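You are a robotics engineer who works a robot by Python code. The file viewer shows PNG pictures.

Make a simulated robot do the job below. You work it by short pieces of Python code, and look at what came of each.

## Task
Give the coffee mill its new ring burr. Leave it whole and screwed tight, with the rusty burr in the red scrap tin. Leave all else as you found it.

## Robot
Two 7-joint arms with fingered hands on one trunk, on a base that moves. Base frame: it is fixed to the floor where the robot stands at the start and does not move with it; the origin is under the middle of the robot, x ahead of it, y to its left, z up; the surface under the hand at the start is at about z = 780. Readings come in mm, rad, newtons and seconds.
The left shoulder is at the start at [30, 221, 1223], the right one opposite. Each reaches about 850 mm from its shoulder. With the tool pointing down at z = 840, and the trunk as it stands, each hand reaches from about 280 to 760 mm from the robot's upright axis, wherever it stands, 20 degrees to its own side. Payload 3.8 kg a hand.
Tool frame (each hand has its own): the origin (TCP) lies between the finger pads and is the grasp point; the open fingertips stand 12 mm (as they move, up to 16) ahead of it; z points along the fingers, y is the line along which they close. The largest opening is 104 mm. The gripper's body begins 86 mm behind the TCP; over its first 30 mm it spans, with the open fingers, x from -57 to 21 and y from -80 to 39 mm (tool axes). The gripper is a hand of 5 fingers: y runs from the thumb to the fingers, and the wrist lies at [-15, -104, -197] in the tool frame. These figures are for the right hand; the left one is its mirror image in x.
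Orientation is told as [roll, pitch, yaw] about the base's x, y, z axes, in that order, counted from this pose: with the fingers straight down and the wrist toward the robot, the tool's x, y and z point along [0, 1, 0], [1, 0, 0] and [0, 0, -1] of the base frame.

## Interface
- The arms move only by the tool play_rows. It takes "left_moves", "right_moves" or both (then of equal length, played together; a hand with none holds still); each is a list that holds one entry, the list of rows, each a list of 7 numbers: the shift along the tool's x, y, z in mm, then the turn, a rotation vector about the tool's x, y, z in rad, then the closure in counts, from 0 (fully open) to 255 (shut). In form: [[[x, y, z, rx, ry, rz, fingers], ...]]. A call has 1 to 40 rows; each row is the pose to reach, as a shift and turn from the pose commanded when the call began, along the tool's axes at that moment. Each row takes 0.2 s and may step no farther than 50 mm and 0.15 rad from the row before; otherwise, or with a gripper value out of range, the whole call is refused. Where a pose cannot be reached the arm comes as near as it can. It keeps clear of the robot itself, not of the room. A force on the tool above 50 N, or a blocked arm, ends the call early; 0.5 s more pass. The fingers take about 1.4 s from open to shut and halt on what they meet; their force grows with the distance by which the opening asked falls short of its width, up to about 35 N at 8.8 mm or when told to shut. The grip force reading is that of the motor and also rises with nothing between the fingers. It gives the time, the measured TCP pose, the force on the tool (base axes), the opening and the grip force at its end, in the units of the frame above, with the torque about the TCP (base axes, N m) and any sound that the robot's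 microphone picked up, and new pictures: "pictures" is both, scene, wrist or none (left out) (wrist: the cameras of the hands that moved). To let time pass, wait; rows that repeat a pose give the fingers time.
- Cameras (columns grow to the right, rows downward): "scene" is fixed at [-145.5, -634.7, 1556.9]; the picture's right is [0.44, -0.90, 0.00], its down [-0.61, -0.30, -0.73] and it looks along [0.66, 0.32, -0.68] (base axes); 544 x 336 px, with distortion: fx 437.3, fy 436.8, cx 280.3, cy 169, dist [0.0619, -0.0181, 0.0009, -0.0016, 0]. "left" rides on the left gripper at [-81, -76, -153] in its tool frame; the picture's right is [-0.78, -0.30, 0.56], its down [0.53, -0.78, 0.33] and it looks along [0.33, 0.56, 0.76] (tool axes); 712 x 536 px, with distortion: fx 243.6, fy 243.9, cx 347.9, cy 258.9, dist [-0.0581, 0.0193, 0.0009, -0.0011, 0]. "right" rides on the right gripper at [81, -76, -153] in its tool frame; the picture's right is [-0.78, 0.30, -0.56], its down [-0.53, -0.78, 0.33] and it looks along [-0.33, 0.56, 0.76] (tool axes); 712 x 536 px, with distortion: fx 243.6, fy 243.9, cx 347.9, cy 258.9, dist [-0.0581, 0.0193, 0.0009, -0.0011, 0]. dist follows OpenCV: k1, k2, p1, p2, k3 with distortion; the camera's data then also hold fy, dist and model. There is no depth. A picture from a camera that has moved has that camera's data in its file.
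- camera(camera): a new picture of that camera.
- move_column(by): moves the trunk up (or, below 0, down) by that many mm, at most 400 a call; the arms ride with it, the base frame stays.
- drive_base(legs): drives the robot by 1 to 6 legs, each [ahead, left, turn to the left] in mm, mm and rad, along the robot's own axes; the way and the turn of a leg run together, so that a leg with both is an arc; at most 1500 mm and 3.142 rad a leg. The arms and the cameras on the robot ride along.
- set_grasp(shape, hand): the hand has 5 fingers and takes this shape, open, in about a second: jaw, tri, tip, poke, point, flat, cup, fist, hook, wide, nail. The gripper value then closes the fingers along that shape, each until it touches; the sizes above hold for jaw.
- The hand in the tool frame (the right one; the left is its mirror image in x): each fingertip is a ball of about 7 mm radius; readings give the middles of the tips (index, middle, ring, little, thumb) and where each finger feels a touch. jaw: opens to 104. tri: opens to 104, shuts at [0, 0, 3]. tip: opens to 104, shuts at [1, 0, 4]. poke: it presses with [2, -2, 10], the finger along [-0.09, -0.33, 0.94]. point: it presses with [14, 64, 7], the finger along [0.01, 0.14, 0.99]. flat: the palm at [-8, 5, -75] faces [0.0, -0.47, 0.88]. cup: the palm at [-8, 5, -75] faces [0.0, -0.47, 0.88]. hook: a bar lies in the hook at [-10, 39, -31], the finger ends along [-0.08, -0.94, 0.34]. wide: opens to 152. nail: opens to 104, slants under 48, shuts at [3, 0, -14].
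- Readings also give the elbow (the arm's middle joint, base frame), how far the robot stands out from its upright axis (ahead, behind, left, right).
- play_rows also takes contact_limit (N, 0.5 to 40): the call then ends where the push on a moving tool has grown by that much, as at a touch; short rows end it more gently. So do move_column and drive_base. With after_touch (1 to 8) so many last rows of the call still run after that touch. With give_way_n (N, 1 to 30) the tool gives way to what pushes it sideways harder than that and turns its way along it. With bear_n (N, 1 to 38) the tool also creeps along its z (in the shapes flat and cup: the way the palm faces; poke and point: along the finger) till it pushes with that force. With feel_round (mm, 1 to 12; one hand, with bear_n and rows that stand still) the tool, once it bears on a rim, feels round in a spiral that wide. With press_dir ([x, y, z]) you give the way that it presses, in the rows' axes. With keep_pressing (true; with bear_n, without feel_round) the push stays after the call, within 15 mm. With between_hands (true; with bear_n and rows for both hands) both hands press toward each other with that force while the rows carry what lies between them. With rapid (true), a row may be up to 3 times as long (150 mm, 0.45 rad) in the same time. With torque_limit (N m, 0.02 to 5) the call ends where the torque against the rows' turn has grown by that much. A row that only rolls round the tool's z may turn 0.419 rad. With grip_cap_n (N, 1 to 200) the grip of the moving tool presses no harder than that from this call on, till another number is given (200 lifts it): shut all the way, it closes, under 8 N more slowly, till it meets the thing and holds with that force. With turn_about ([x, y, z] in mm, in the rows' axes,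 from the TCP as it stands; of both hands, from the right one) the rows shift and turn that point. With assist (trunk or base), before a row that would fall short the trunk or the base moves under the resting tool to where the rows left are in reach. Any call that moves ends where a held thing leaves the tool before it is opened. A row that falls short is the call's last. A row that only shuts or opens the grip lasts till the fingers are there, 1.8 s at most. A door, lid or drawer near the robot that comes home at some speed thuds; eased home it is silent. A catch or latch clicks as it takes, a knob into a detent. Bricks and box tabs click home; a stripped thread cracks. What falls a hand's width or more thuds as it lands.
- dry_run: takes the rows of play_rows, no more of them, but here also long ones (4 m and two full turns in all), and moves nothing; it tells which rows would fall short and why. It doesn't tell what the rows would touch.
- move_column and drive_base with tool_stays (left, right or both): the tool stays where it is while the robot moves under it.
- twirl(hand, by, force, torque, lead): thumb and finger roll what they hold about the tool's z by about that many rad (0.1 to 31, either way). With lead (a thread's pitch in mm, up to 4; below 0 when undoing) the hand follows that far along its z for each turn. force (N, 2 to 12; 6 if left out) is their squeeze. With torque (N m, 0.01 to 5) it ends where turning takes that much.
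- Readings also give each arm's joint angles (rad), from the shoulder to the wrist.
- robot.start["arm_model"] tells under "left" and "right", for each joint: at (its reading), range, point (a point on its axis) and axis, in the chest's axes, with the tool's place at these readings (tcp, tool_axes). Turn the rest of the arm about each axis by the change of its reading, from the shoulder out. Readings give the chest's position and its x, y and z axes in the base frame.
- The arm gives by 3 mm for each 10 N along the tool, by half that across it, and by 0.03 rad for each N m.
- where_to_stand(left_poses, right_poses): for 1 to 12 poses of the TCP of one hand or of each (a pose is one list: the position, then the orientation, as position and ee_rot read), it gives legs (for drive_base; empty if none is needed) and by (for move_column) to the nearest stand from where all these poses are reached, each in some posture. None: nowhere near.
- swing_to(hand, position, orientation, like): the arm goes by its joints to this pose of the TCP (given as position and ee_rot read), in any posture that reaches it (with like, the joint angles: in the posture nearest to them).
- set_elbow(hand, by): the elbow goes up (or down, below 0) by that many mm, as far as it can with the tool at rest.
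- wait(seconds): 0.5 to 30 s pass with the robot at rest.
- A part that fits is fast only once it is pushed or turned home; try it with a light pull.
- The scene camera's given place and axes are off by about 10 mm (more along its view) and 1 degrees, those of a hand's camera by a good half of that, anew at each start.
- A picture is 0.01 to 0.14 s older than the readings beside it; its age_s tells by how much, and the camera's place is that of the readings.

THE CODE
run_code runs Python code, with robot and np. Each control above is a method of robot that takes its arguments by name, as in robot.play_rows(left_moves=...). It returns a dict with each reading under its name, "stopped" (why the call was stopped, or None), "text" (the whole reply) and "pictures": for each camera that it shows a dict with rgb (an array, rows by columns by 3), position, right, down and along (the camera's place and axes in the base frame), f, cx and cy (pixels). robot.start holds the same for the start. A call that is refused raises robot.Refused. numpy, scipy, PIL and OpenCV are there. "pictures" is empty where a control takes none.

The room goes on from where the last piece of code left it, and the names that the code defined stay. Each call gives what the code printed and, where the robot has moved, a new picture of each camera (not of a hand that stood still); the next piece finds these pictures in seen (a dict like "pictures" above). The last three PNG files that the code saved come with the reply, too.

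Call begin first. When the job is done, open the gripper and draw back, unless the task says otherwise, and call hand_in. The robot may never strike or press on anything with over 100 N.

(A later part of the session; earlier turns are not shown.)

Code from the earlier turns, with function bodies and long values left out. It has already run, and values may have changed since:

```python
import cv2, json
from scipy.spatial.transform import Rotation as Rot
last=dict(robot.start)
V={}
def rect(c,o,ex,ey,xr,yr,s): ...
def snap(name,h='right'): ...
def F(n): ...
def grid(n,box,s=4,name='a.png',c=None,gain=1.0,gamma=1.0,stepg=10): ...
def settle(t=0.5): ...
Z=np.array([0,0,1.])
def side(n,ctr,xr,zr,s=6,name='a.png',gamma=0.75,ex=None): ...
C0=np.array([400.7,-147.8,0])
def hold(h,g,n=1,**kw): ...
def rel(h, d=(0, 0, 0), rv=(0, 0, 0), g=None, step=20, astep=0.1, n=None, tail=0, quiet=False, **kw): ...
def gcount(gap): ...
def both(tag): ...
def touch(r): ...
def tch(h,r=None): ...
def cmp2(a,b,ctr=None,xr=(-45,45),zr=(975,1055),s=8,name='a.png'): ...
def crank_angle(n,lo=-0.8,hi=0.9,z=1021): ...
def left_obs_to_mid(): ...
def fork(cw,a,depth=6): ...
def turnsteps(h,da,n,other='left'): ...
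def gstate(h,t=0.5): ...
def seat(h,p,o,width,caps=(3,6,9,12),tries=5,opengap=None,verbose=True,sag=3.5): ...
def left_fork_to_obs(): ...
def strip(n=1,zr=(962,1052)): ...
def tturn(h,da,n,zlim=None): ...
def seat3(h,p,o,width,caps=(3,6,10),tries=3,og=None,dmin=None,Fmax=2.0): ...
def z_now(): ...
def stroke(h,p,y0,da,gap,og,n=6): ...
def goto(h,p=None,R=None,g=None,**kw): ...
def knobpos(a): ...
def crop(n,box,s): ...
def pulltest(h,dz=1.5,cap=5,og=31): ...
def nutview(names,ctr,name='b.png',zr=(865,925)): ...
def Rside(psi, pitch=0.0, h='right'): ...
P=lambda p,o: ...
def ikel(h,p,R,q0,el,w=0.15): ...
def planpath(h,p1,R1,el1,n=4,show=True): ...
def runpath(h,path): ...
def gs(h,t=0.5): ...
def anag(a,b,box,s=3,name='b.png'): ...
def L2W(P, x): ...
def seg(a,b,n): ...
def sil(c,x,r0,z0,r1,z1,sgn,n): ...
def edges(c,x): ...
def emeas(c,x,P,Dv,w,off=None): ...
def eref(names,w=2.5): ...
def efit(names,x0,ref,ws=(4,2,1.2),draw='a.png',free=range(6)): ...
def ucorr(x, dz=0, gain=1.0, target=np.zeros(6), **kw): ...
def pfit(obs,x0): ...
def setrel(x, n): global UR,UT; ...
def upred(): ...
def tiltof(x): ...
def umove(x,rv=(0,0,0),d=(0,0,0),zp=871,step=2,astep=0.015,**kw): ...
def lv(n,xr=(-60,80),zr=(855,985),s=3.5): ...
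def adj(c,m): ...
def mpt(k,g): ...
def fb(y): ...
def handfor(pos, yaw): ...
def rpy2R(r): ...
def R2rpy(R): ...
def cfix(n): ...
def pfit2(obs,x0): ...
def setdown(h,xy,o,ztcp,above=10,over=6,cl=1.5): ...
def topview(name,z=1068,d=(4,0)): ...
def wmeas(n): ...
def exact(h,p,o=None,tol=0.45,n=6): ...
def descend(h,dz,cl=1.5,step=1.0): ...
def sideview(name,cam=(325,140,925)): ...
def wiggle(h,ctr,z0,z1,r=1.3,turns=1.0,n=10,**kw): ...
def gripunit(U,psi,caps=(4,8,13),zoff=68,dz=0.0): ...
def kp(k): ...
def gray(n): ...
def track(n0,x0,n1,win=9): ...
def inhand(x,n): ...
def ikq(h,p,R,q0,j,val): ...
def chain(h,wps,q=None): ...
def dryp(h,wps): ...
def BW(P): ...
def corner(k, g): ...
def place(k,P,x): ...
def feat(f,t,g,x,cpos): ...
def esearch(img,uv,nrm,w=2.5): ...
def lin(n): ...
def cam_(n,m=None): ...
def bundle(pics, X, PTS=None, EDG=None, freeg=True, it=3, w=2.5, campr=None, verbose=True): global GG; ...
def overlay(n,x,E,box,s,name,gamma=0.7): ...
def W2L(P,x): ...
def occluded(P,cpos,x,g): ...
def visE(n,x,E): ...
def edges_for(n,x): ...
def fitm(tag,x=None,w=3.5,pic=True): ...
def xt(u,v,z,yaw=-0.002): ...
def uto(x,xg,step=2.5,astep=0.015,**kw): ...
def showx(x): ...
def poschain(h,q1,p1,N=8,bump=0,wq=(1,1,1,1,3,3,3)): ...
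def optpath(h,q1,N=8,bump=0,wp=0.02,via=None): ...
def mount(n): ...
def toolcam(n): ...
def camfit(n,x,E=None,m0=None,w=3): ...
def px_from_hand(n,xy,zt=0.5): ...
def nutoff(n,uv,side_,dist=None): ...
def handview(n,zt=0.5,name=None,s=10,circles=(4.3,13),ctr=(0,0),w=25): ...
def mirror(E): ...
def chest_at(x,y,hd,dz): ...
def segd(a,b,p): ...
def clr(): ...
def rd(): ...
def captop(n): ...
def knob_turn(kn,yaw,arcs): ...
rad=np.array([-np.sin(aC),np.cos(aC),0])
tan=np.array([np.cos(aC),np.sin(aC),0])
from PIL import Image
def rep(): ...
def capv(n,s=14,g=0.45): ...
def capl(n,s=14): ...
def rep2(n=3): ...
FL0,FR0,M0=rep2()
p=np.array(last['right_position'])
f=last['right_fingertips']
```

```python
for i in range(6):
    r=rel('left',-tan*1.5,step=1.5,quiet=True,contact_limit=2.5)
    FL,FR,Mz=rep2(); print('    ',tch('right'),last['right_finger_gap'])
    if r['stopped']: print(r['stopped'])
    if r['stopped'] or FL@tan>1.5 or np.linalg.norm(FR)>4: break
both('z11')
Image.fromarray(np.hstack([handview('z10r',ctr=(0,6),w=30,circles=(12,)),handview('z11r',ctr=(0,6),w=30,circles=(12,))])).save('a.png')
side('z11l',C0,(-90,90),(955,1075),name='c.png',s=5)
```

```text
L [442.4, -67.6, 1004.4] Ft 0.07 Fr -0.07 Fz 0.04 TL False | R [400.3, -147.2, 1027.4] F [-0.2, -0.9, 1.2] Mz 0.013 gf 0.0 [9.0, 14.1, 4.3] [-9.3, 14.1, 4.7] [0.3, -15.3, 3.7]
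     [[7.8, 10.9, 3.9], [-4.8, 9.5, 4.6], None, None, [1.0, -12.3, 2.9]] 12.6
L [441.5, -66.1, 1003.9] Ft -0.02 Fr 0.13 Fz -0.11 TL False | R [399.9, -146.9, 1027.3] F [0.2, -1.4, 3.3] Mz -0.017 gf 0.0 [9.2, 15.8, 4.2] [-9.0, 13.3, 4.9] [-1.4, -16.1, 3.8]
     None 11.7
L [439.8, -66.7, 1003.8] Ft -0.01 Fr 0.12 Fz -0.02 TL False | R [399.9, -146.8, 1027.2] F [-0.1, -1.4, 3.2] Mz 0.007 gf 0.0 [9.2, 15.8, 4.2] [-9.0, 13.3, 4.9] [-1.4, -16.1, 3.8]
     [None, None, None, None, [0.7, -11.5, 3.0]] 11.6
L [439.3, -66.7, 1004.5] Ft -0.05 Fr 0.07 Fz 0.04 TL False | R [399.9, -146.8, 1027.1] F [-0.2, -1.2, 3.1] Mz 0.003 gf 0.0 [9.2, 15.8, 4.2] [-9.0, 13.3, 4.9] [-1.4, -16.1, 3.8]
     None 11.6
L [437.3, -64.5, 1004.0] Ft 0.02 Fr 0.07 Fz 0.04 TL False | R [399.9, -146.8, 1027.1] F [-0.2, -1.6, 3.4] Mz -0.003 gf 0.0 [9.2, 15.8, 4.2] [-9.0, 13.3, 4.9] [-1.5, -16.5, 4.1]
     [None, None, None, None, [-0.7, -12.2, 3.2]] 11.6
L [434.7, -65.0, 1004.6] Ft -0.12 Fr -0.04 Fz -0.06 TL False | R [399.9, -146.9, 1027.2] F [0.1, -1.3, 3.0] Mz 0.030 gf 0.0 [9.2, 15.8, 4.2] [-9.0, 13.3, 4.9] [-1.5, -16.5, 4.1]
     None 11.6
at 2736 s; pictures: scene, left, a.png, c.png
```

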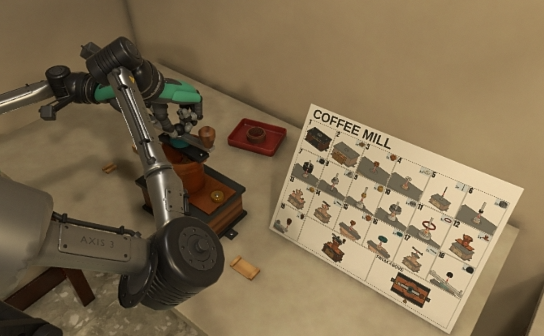

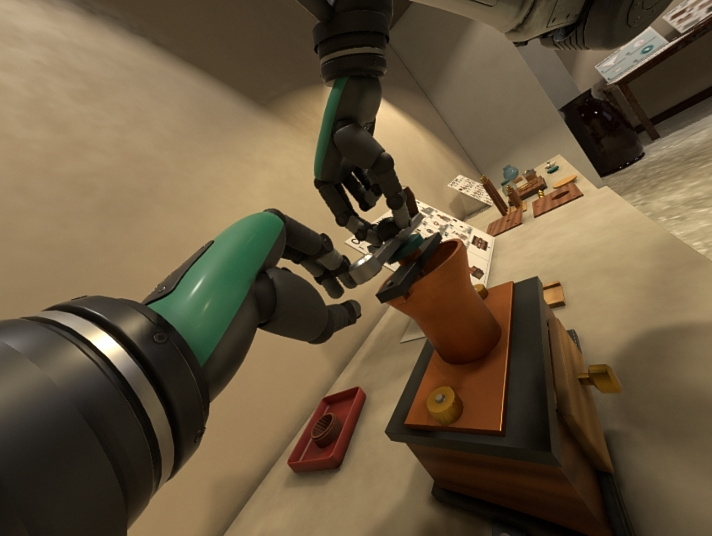

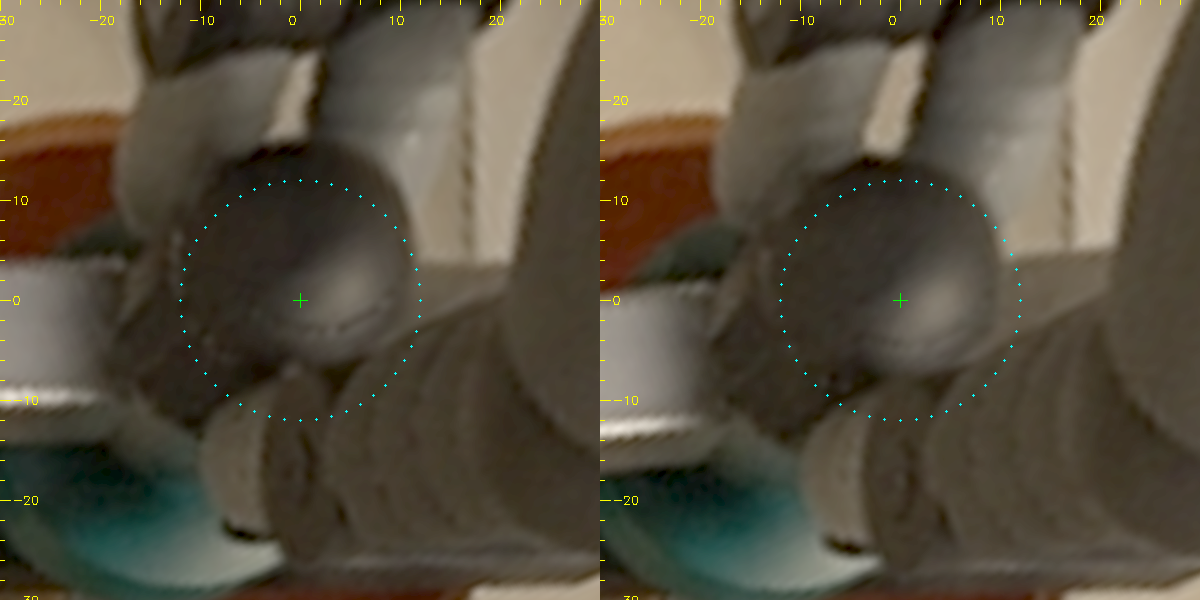

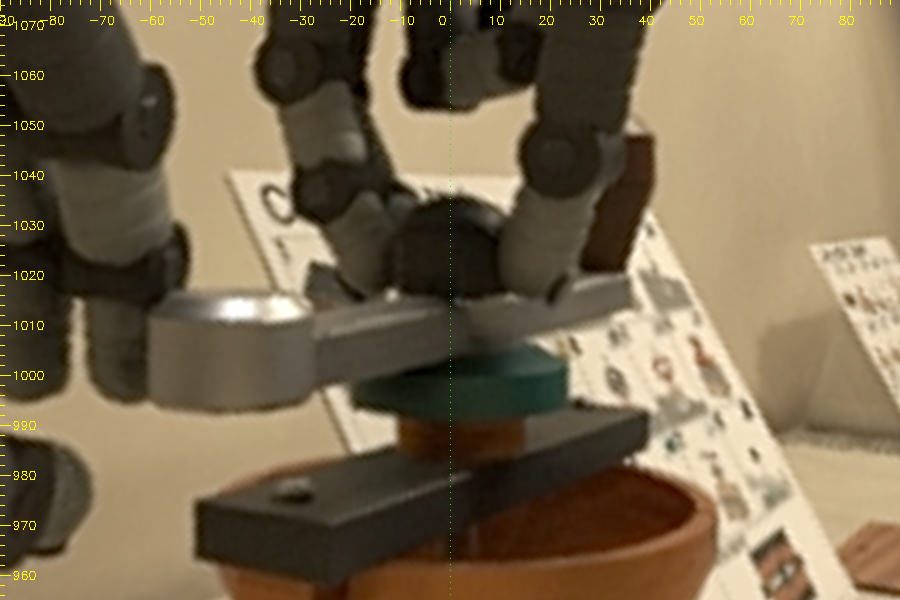

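```python
def capv(n,s=12,lo=10,hi=45,cy=6):
    c=toolcam(n)
    a=rect(c,np.array([0,cy,0.5]),np.array([-1.,0,0]),np.array([0,1.,0]),(-22,16),(-18,18),s).astype(np.float32).mean(2)
    m=np.median(a[int(14*s):int(24*s),int(8*s):int(20*s)])
    a=np.clip((a-m*0.55)/(m*1.1),0,1)*255
    a=cv2.cvtColor(a.astype(np.uint8),cv2.COLOR_GRAY2RGB); cv2.putText(a,n,(5,20),0,0.7,(255,0,0),2); return a
ks=['z1r','z2r','z3r','z4r','z6r','z8r','z9r','z10r','z11r']
im=[capv(k) for k in ks]
Image.fromarray(np.vstack([np.hstack(im[i*3:i*3+3]) for i in range(3)])).save('a.png')
def capl(n,s=12):
    c=F(n); d=np.array(C0[:2])-c['position'][:2]; d/=np.linalg.norm(d); e=np.array([d[1],-d[0],0])
    a=rect(c,np.array([C0[0],C0[1],0]),e,Z,(-18,20),(1008,1042),s).astype(np.float32).mean(2)
    m=np.median(a[int(14*s):int(22*s),int(12*s):int(24*s)])
    a=np.clip((a-m*0.5)/(m*1.3),0,1)*255
    a=cv2.cvtColor(a.astype(np.uint8),cv2.COLOR_GRAY2RGB); cv2.putText(a,n,(5,20),0,0.7,(255,0,0),2); return a
im=[capl(k[:-1]+'l') for k in ks]
Image.fromarray(np.vstack([np.hstack(im[i*3:i*3+3]) for i in range(3)])).save('b.png')
print(last['text'])
```

```text
taken
at 2736 s; pictures: a.png, b.png
```

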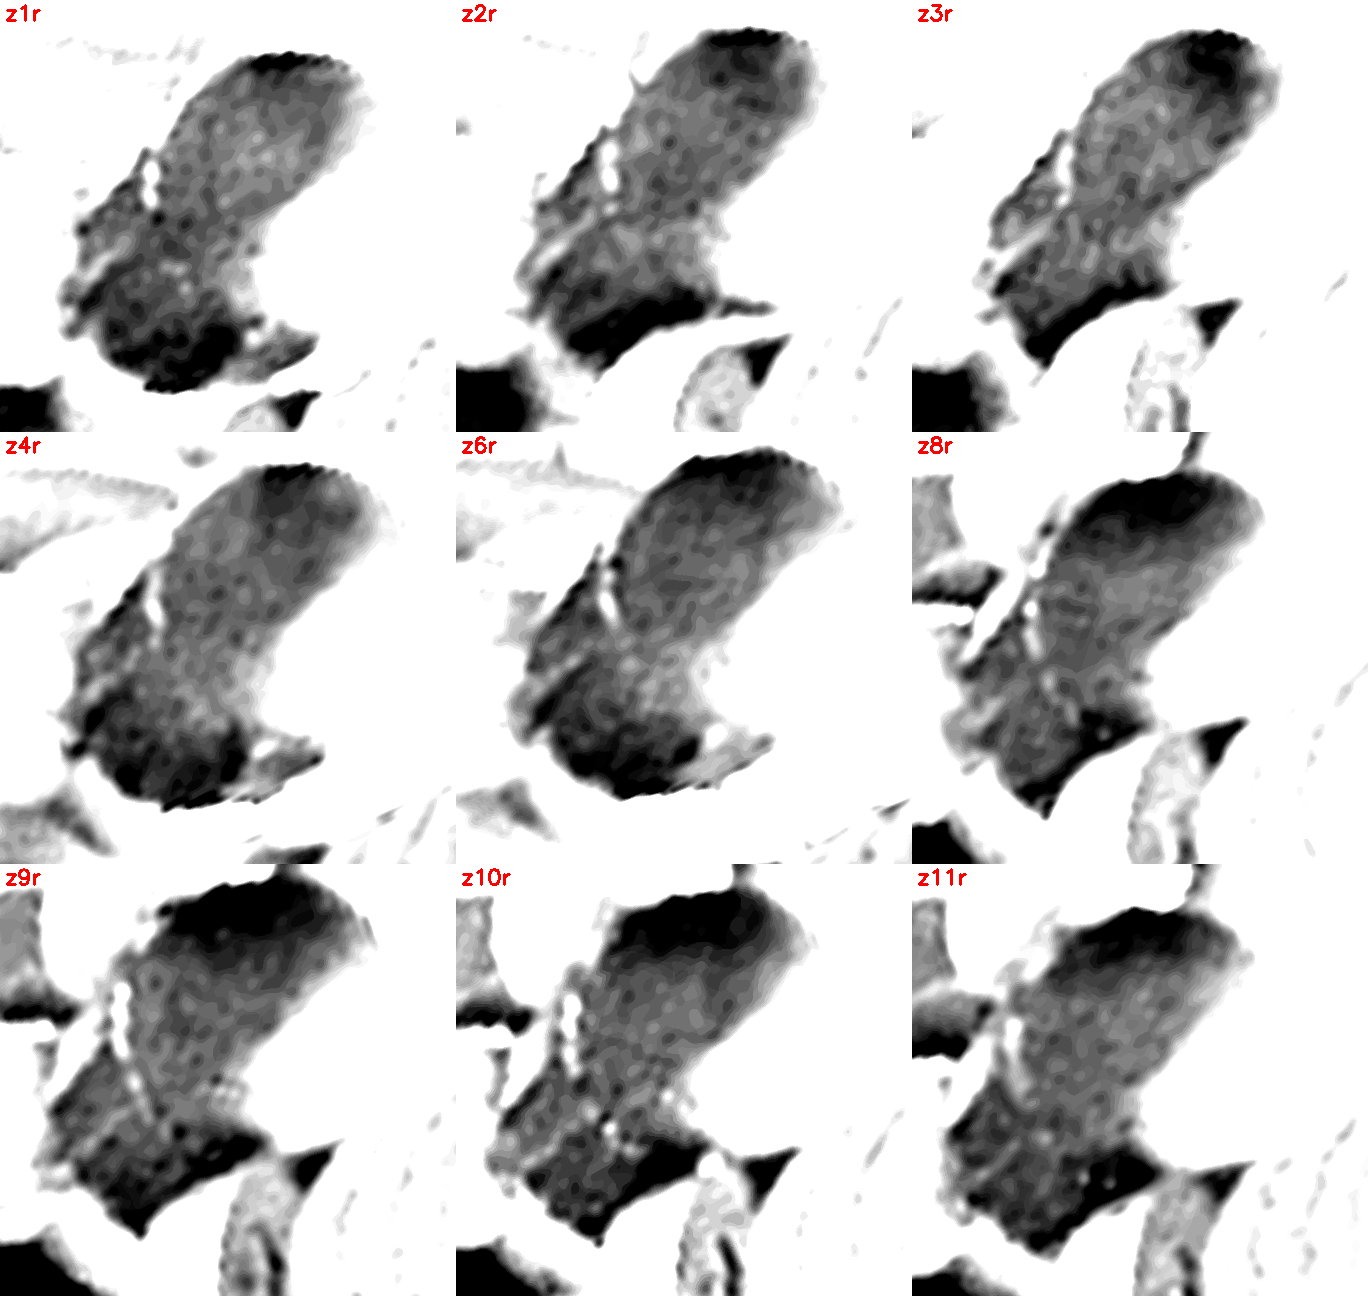

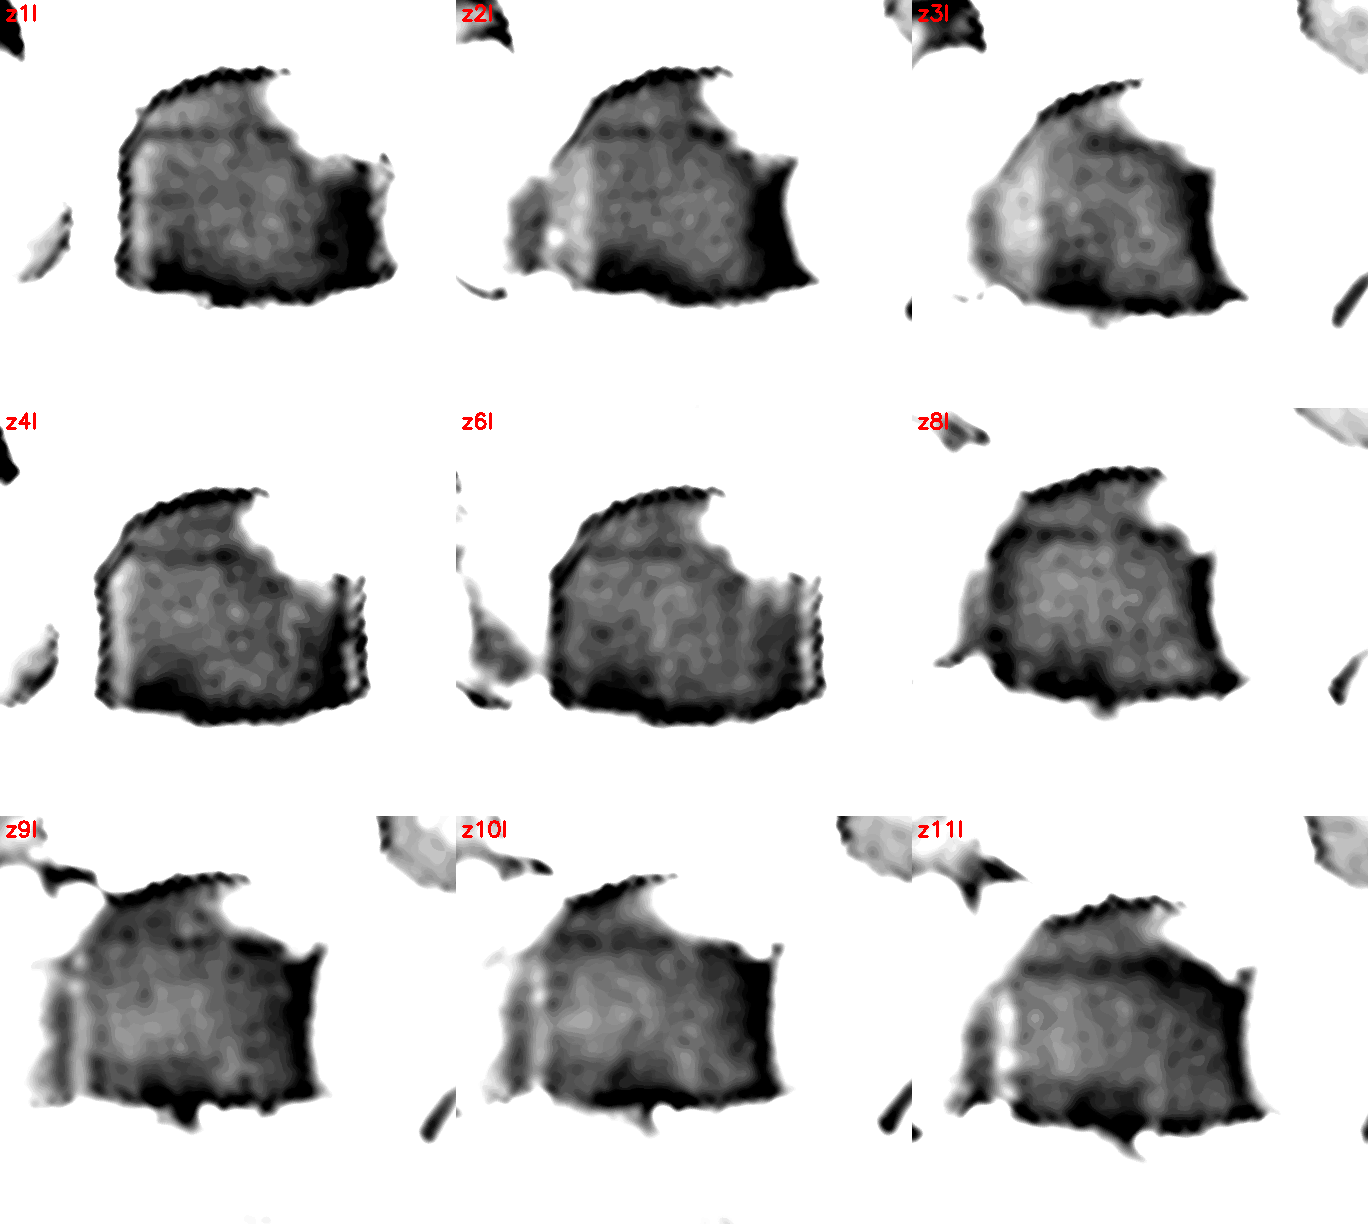

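```python
hold('right',gcount(38),grip_cap_n=200); gs('right'); print(last['right_fingertips'])
rel('left',tan*12,step=4,quiet=True,contact_limit=2.5); gs('left')
both('z12')
side('z12l',C0,(-90,90),(955,1075),name='c.png',s=5)
Image.fromarray(np.hstack([handview('z6r',ctr=(0,6),w=30,circles=(12,)),handview('z12r',ctr=(0,6),w=30,circles=(12,))])).save('a.png')
```

```text
right p [399.8, -146.1, 1027.1] o [0.004, -0.003, -0.218] F [-0.1, 0.2, 0.06] M [-0.01, -0.04, 0.01] gap 38.7 gf 0.1 T []
[[8.8, 25.8, 4.6], [-8.7, 25.8, 3.6], [-25.6, -7.1, -55.8], [-37.4, -8.0, -62.3], [0.6, -27.9, 2.2]]
left p [447.7, -68.6, 1004.9] o [-0.004, -0.909, -1.347] F [0.1, 0.11, 0.33] M [0.01, 0.02, -0.01] gap 9.2 gf 0.0 T []
at 2743 s; pictures: scene, right, left, c.png, a.png
```

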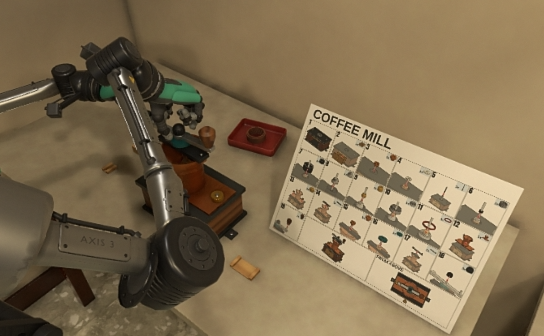

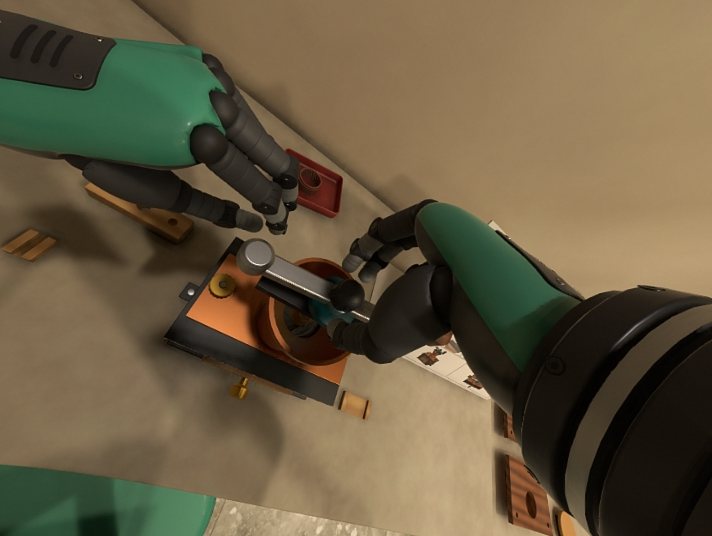

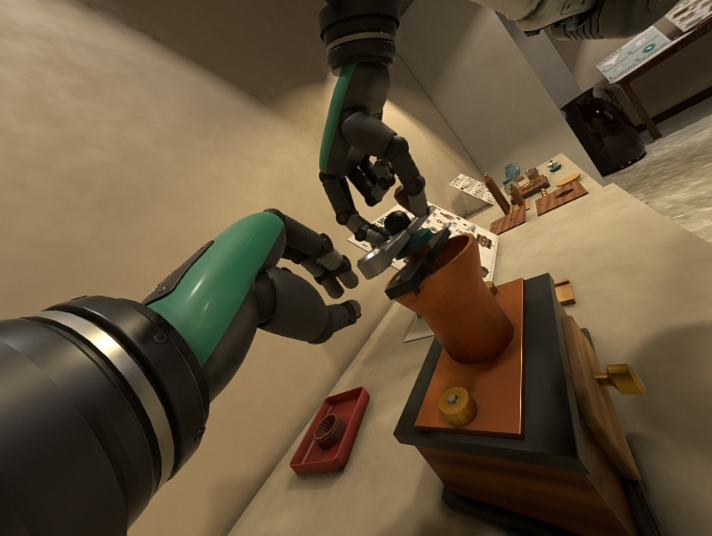

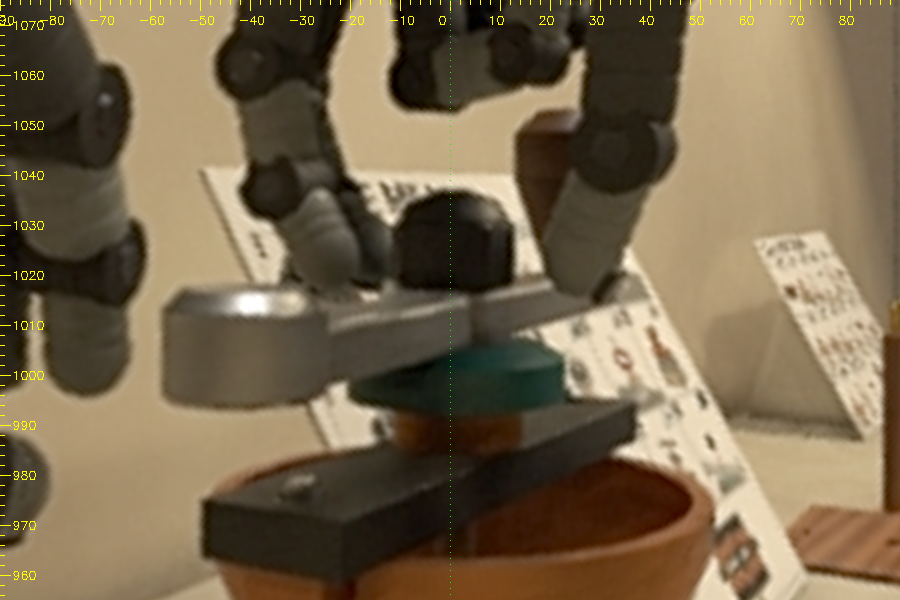

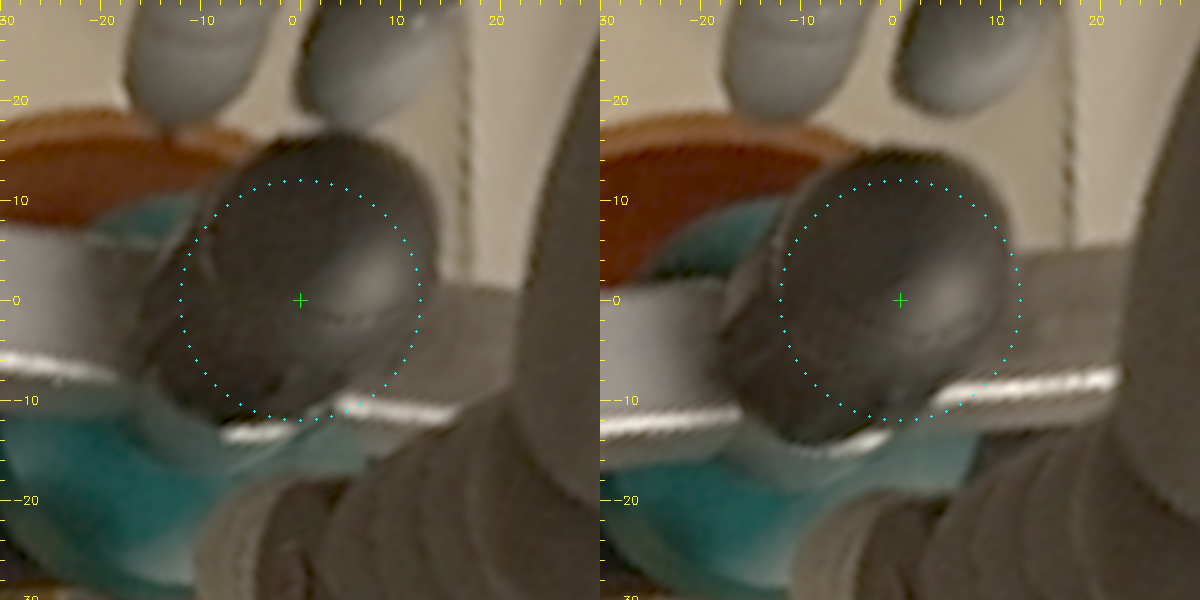

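```python
im=[capv(k,s=15) for k in ['z4r','z6r','z12r']]
im2=[capl(k,s=15) for k in ['z4l','z6l','z12l']]
Image.fromarray(np.vstack([np.hstack(im),np.hstack(im2)])).save('a.png')
def capc(n,s=15):
    c=toolcam(n)
    a=rect(c,np.array([0,6,0.5]),np.array([-1.,0,0]),np.array([0,1.,0]),(-22,16),(-18,18),s).astype(np.float32)
    return np.clip(255*(a/110.)**0.8,0,255).astype(np.uint8)
Image.fromarray(np.hstack([capc(k) for k in ['z4r','z6r','z12r']])).save('b.png')
print([k for k in V.keys()][-120:])
```

```text
['y0r', 'y0l', 'y1r', 'y1l', 'y2r', 'y2l', 'y3r', 'y3l', 'y4', 'y5', 'y6', 'y7r', 'y7l', 'y8', 'y9', 'y10', 'y11', 'y12', 'y13', 'y14', 'y15', 'y16', 'y17', 'y18', 'y19', 'y20', 'y21', 'y22', 'y23', 'y24', 'y25', 'z0', 'z1', 'z2', 'z3', 'z4', 'z5', 'z6', 'z7', 'z8', 'z9', 'z10', 'z11', 'z12', 'z13', 'z14', 'z15', 'z16', 'w10', 'w11', 'w12', 'w13', 'w14', 'w15', 'w16', 'fin1', 'fin2', 'fin3', 'cp0r', 'cp0l', 'cp1r', 'cp1l', 'cp2r', 'cp2l', 'cp3r', 'cp3l', 'cp4r', 'cp4l', 'cp5r', 'cp5l', 'cp6r', 'cp6l', 'cq0r', 'cq0l', 'cq1r', 'cq1l', 'cq2r', 'cq2l', 'cq3r', 'cq4r', 'cq4l', 'cq5r', 'cq5l', 'cq6r', 'cq6l', 'cq7r', 'cq7l', 'cq8r', 'cq8l', 'cq9r', 'cq9l', 'cr0', 'cr1', 'cr2', 'cr3r', 'cr3l', 'z1r', 'z1l', 'z2r', 'z2l', 'z3r', 'z3l', 'z4r', 'z4l', 'z5r', 'z5l', 'z6r', 'z6l', 'z7r', 'z7l', 'z8r', 'z8l', 'z9r', 'z9l', 'z10r', 'z10l', 'z11r', 'z11l', 'z12r', 'z12l']
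at 2743 s; pictures: a.png, b.png
```

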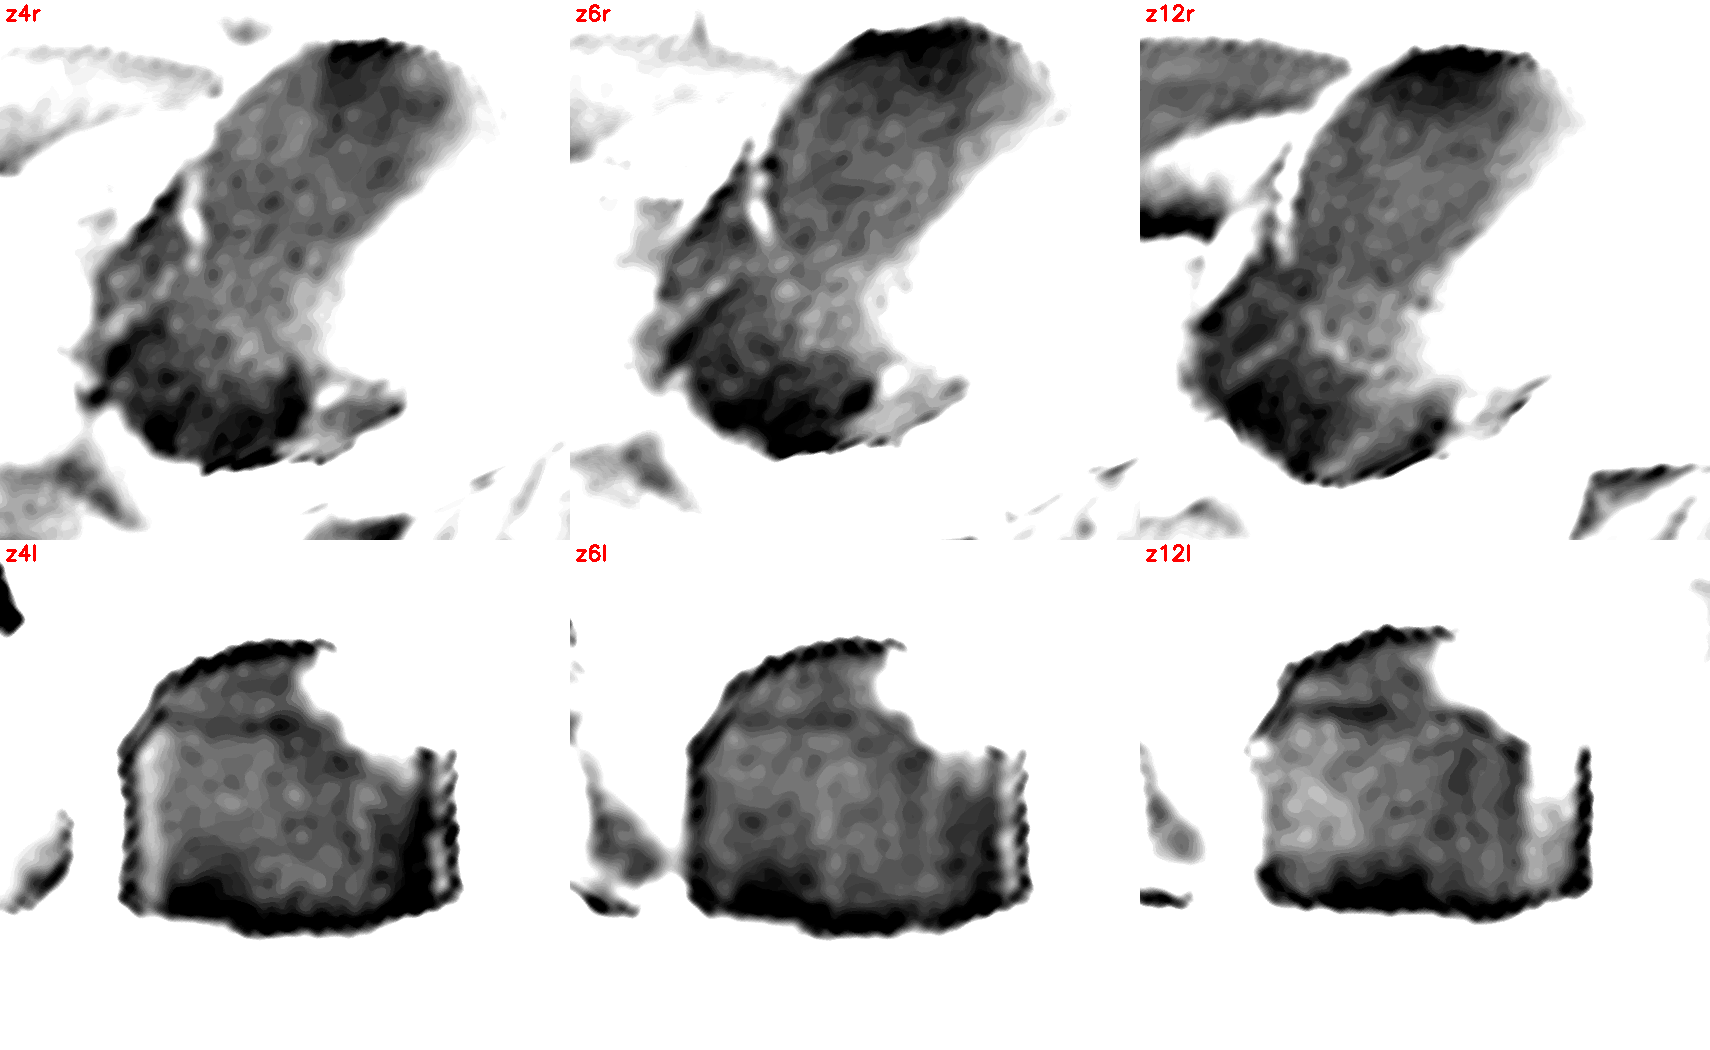

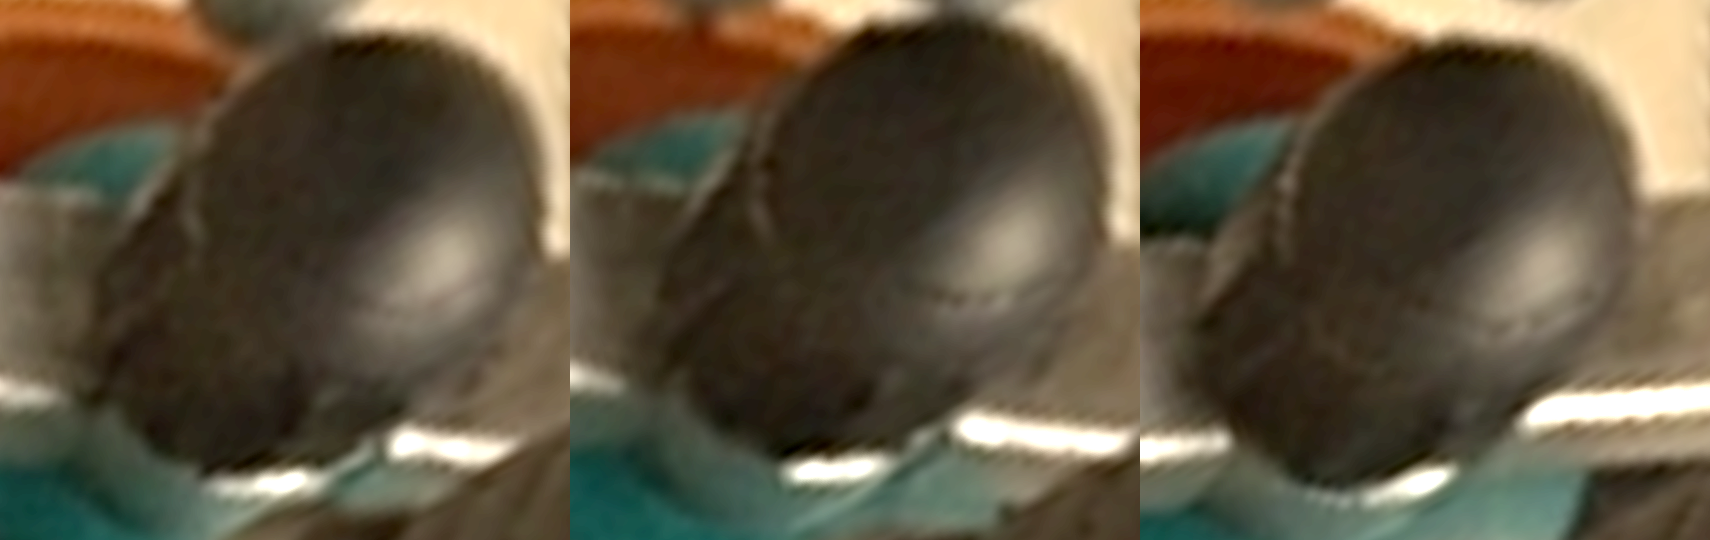

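```python
rel('right',(0,0,80),step=10,contact_limit=3,quiet=True); gs('right')
rel('left',tan*10+rad*40,step=10,contact_limit=3,quiet=True); gs('left')
print(V['o1']['tp'],V['o1']['hand'],Rot.from_matrix(V['o1']['tR']).as_rotvec())
for k in ['fin1','fin2','fin3','cr0','cr1','cr2']: print(k,V[k]['hand'],V[k]['tp'])
```

```text
right p [400.3, -146.5, 1105.9] o [0.002, -0.003, -0.218] F [0.34, 0.02, -0.36] M [0.02, 0.01, -0.01] gap 38.7 gf 0.2 T []
left p [470.3, -33.7, 1004.3] o [-0.004, -0.909, -1.347] F [0.37, -0.14, -0.21] M [0.0, 0.0, 0.03] gap 9.2 gf 0.0 T []
[ 505.   -12.7 1011.1] left [2.123 0.803 0.379]
fin1 left [ 367.5  -21.4 1037.8]
fin2 left [400.4  40.  899.2]
fin3 left [ 504.8  -11.4 1010.7]
cr0 right [ 474.7 -134.4 1073.4]
cr1 right [ 438.5 -212.8 1077.7]
cr2 right [ 375.9 -218.6 1077.7]
at 2750 s; pictures: scene, right, left
```

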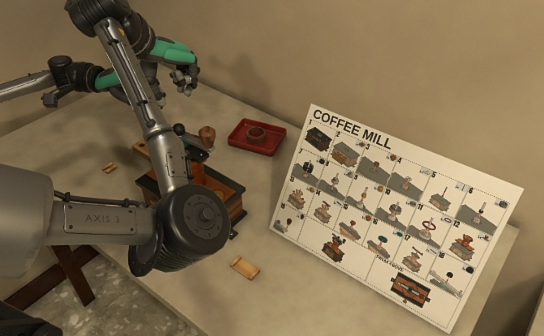

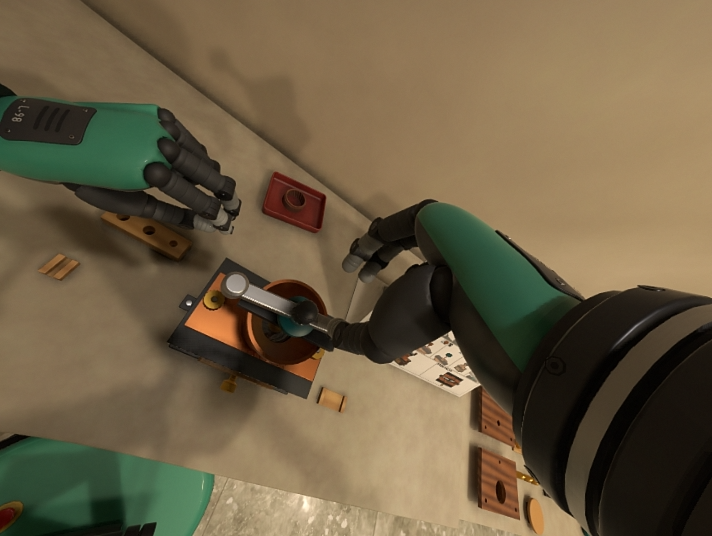

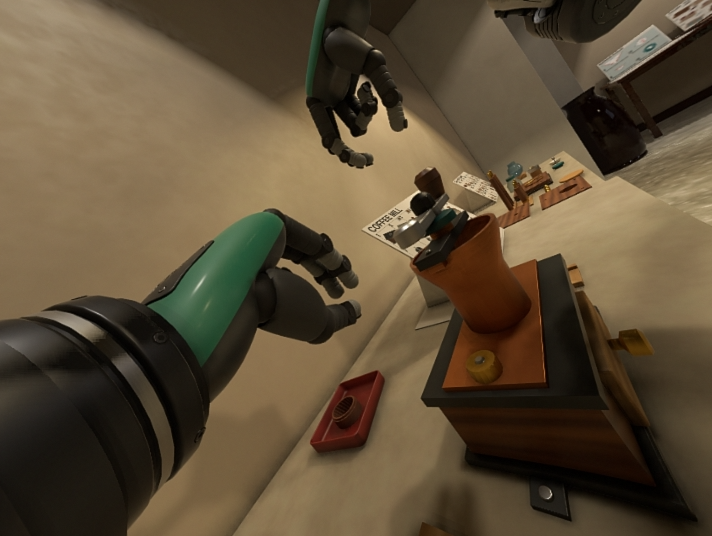

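```python
goto('right',np.array([380,-200,1125.]),step=15,quiet=True,contact_limit=4); 
goto('right',np.array([300,-330,1125.]),step=20,quiet=True,contact_limit=4); gs('right')
ok=dryp('left',[(V['o1']['tp'],V['o1']['tR'])])
if ok:
    goto('left',V['o1']['tp'],V['o1']['tR'],step=10,astep=0.06,quiet=True,contact_limit=4); gs('left')
snap('end1','left')
a=side('o1',C0,(-110,110),(860,1070),s=4,name=None); b=side('end1',C0,(-110,110),(860,1070),s=4,name=None)
Image.fromarray(np.hstack([a,b])).save('a.png')
a=side('o1',C0,(-70,70),(955,1065),name=None); b=side('end1',C0,(-70,70),(955,1065),name=None)
Image.fromarray(np.hstack([a,b])).save('b.png')
```

```text
right p [300.2, -330.9, 1125.0] o [0.004, -0.003, -0.218] F [0.19, -0.02, 0.3] M [0.03, 0.04, 0.01] gap 38.7 gf 0.0 T []
every row is in reach
left p [503.8, -13.0, 1010.8] o [-0.005, -0.896, -0.845] F [-0.21, -0.23, -0.19] M [0.01, -0.01, 0.01] gap 9.2 gf 0.1 T []
at 2763 s; pictures: scene, right, left, a.png, b.png
```

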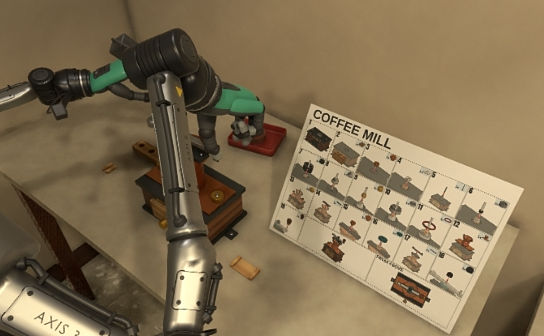

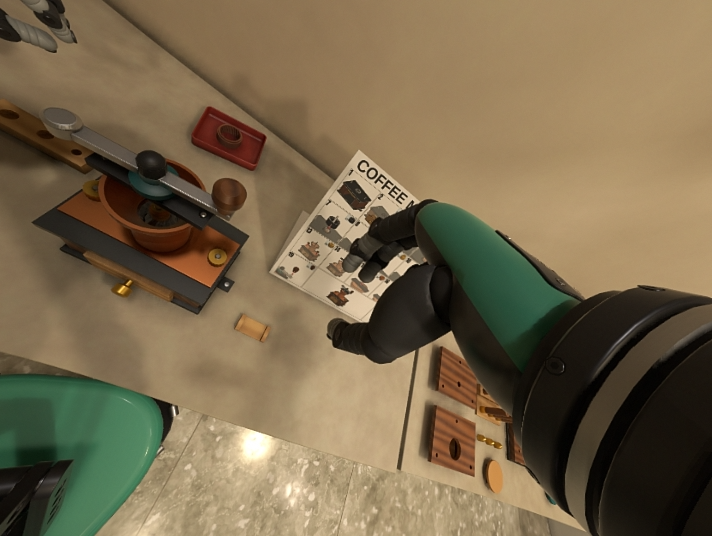

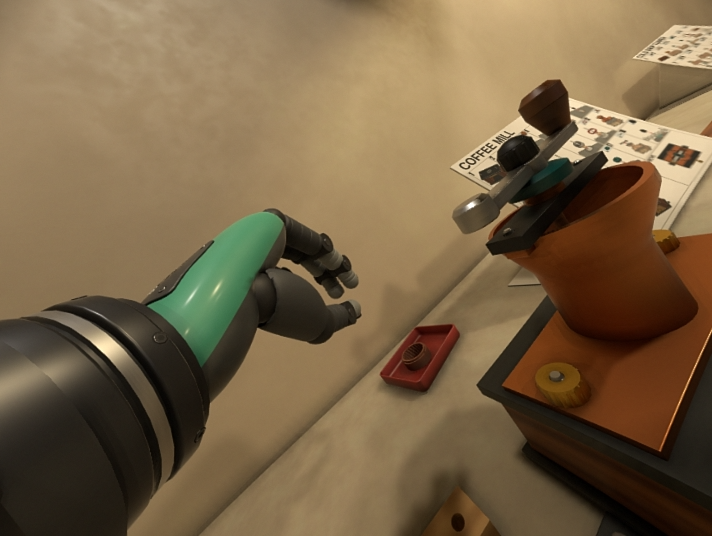

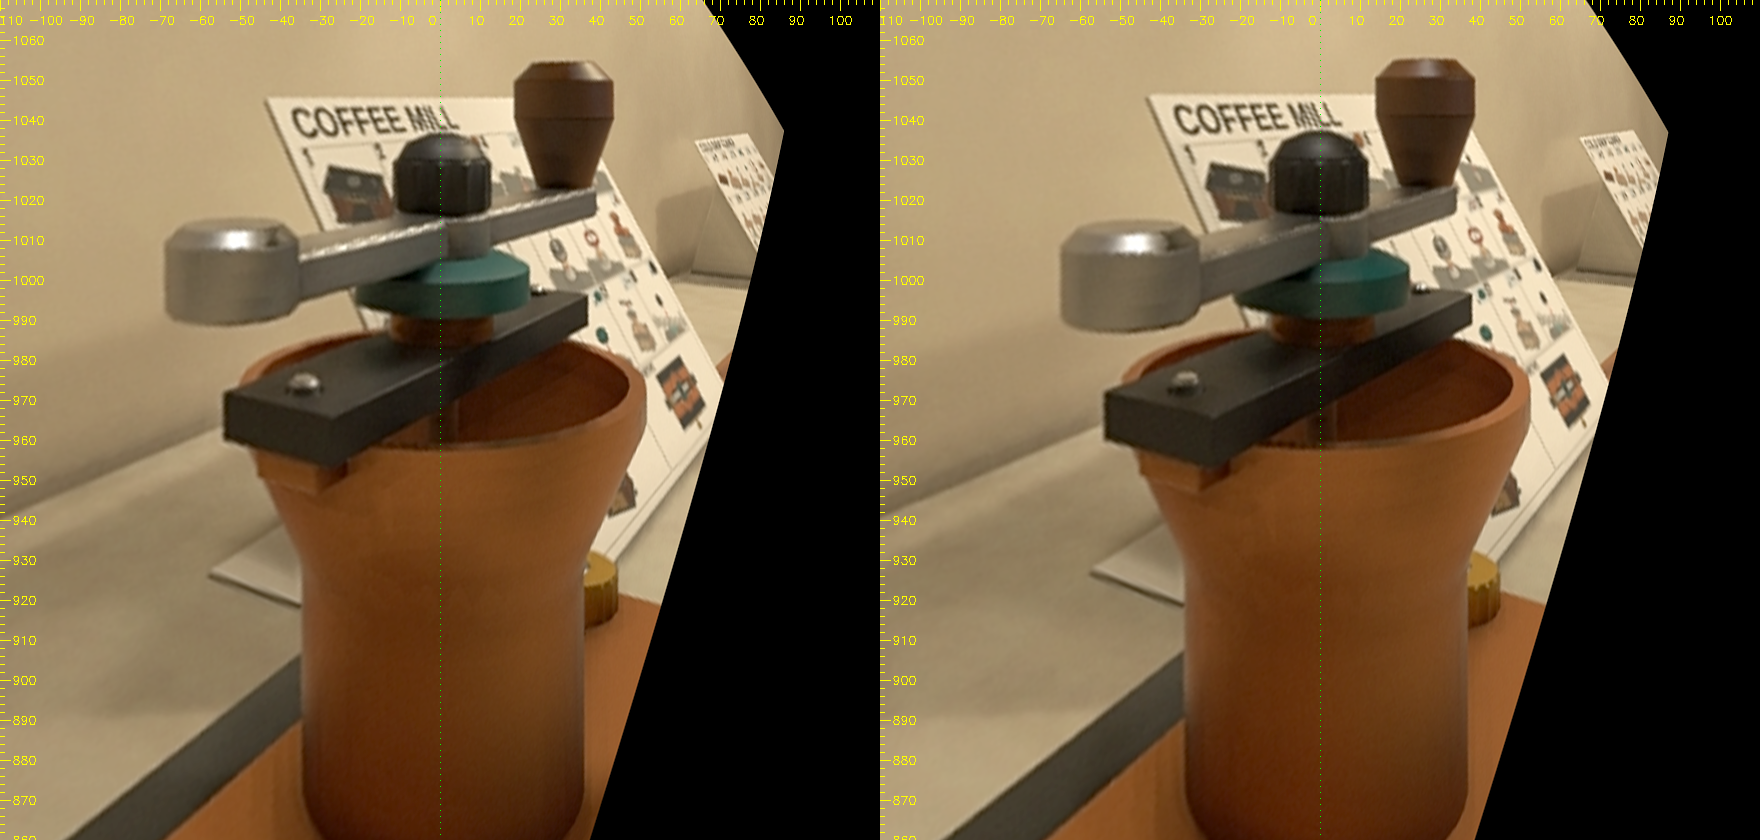

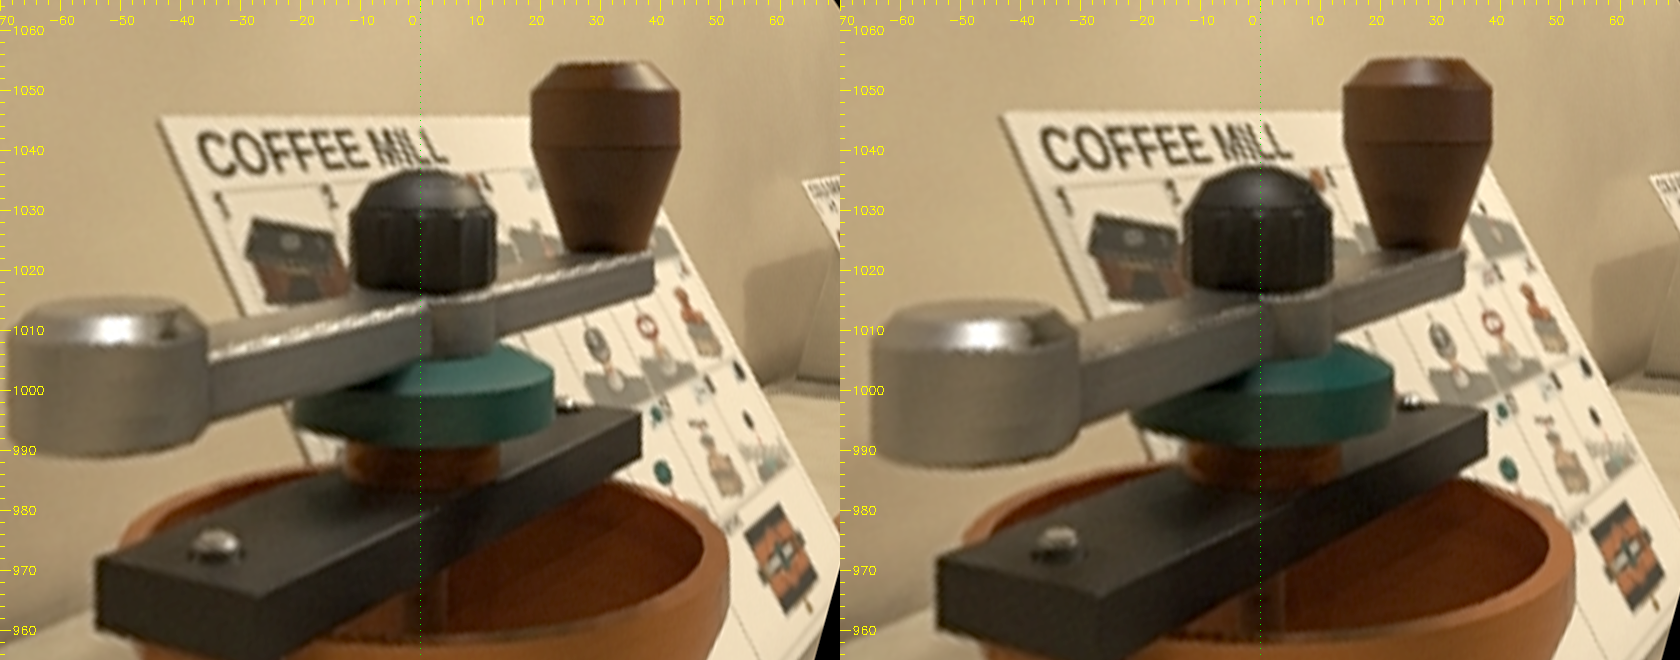

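```python
def rr(n):
    c=F(n); d=np.array(C0[:2])-c['position'][:2]; d/=np.linalg.norm(d); e=np.array([d[1],-d[0],0])
    return rect(c,np.array([C0[0],C0[1],0]),e,Z,(-70,70),(940,1065),10).astype(np.float32).mean(2)
A=rr('o1');B=rr('end1')
def mt(x0,x1,z0,z1):
    i0,i1=int((x0+70)*10),int((x1+70)*10); j0,j1=int((1065-z1)*10),int((1065-z0)*10)
    T=A[j0:j1,i0:i1]; S=B[j0-30:j1+30,i0-30:i1+30]
    m=cv2.matchTemplate(S,T,cv2.TM_CCOEFF_NORMED); j,i=np.unravel_index(m.argmax(),m.shape); return (i-30)/10,-(j-30)/10,round(float(m.max()),3)
print('cap',mt(-13,14,1024,1040)); print('cap foot',mt(-6,13,1011,1022)); print('disc',mt(-5,25,987,1008)); print('bridge near',mt(-58,-20,953,978)); print('bridge far',mt(24,42,984,1000)); print('rim',mt(20,55,955,984))
goto('left',np.array([470,130,1060.]),step=20,quiet=True,contact_limit=4); gs('left')
hold('left',0,grip_cap_n=200); 
goto('right',np.array([260,-350,1140.]),step=20,quiet=True,contact_limit=4)
hold('right',0,grip_cap_n=200); gs('left'); gs('right')
```

```text
cap (np.float64(-0.7), np.float64(0.6), 0.913)
cap foot (np.float64(-0.7), np.float64(0.1), 0.859)
disc (np.float64(0.1), np.float64(0.4), 0.964)
bridge near (np.float64(0.2), np.float64(0.3), 0.978)
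bridge far (np.float64(1.0), np.float64(0.4), 0.992)
rim (np.float64(1.0), np.float64(0.5), 0.993)
left p [469.5, 129.7, 1059.8] o [-0.006, -0.897, -0.846] F [0.18, -0.16, 0.34] M [-0.01, -0.04, -0.03] gap 9.2 gf 0.0 T []
  !! None ['right hand out of reach, approached as far as the arm can: row 3 (row 3: joint 4 at its end (1 is at the shoulder); short by 5.0 mm and 0.0 rad)']
left p [469.6, 129.6, 1059.9] o [-0.006, -0.897, -0.845] F [-0.35, 0.17, -0.03] M [0.01, 0.03, 0.02] gap 103.9 gf 0.1 T []
right p [264.1, -349.0, 1140.8] o [0.004, -0.003, -0.218] F [0.08, 0.06, 0.14] M [0.0, -0.02, -0.01] gap 96.2 gf 0.1 T []
at 2781 s; pictures: scene, right, left
```

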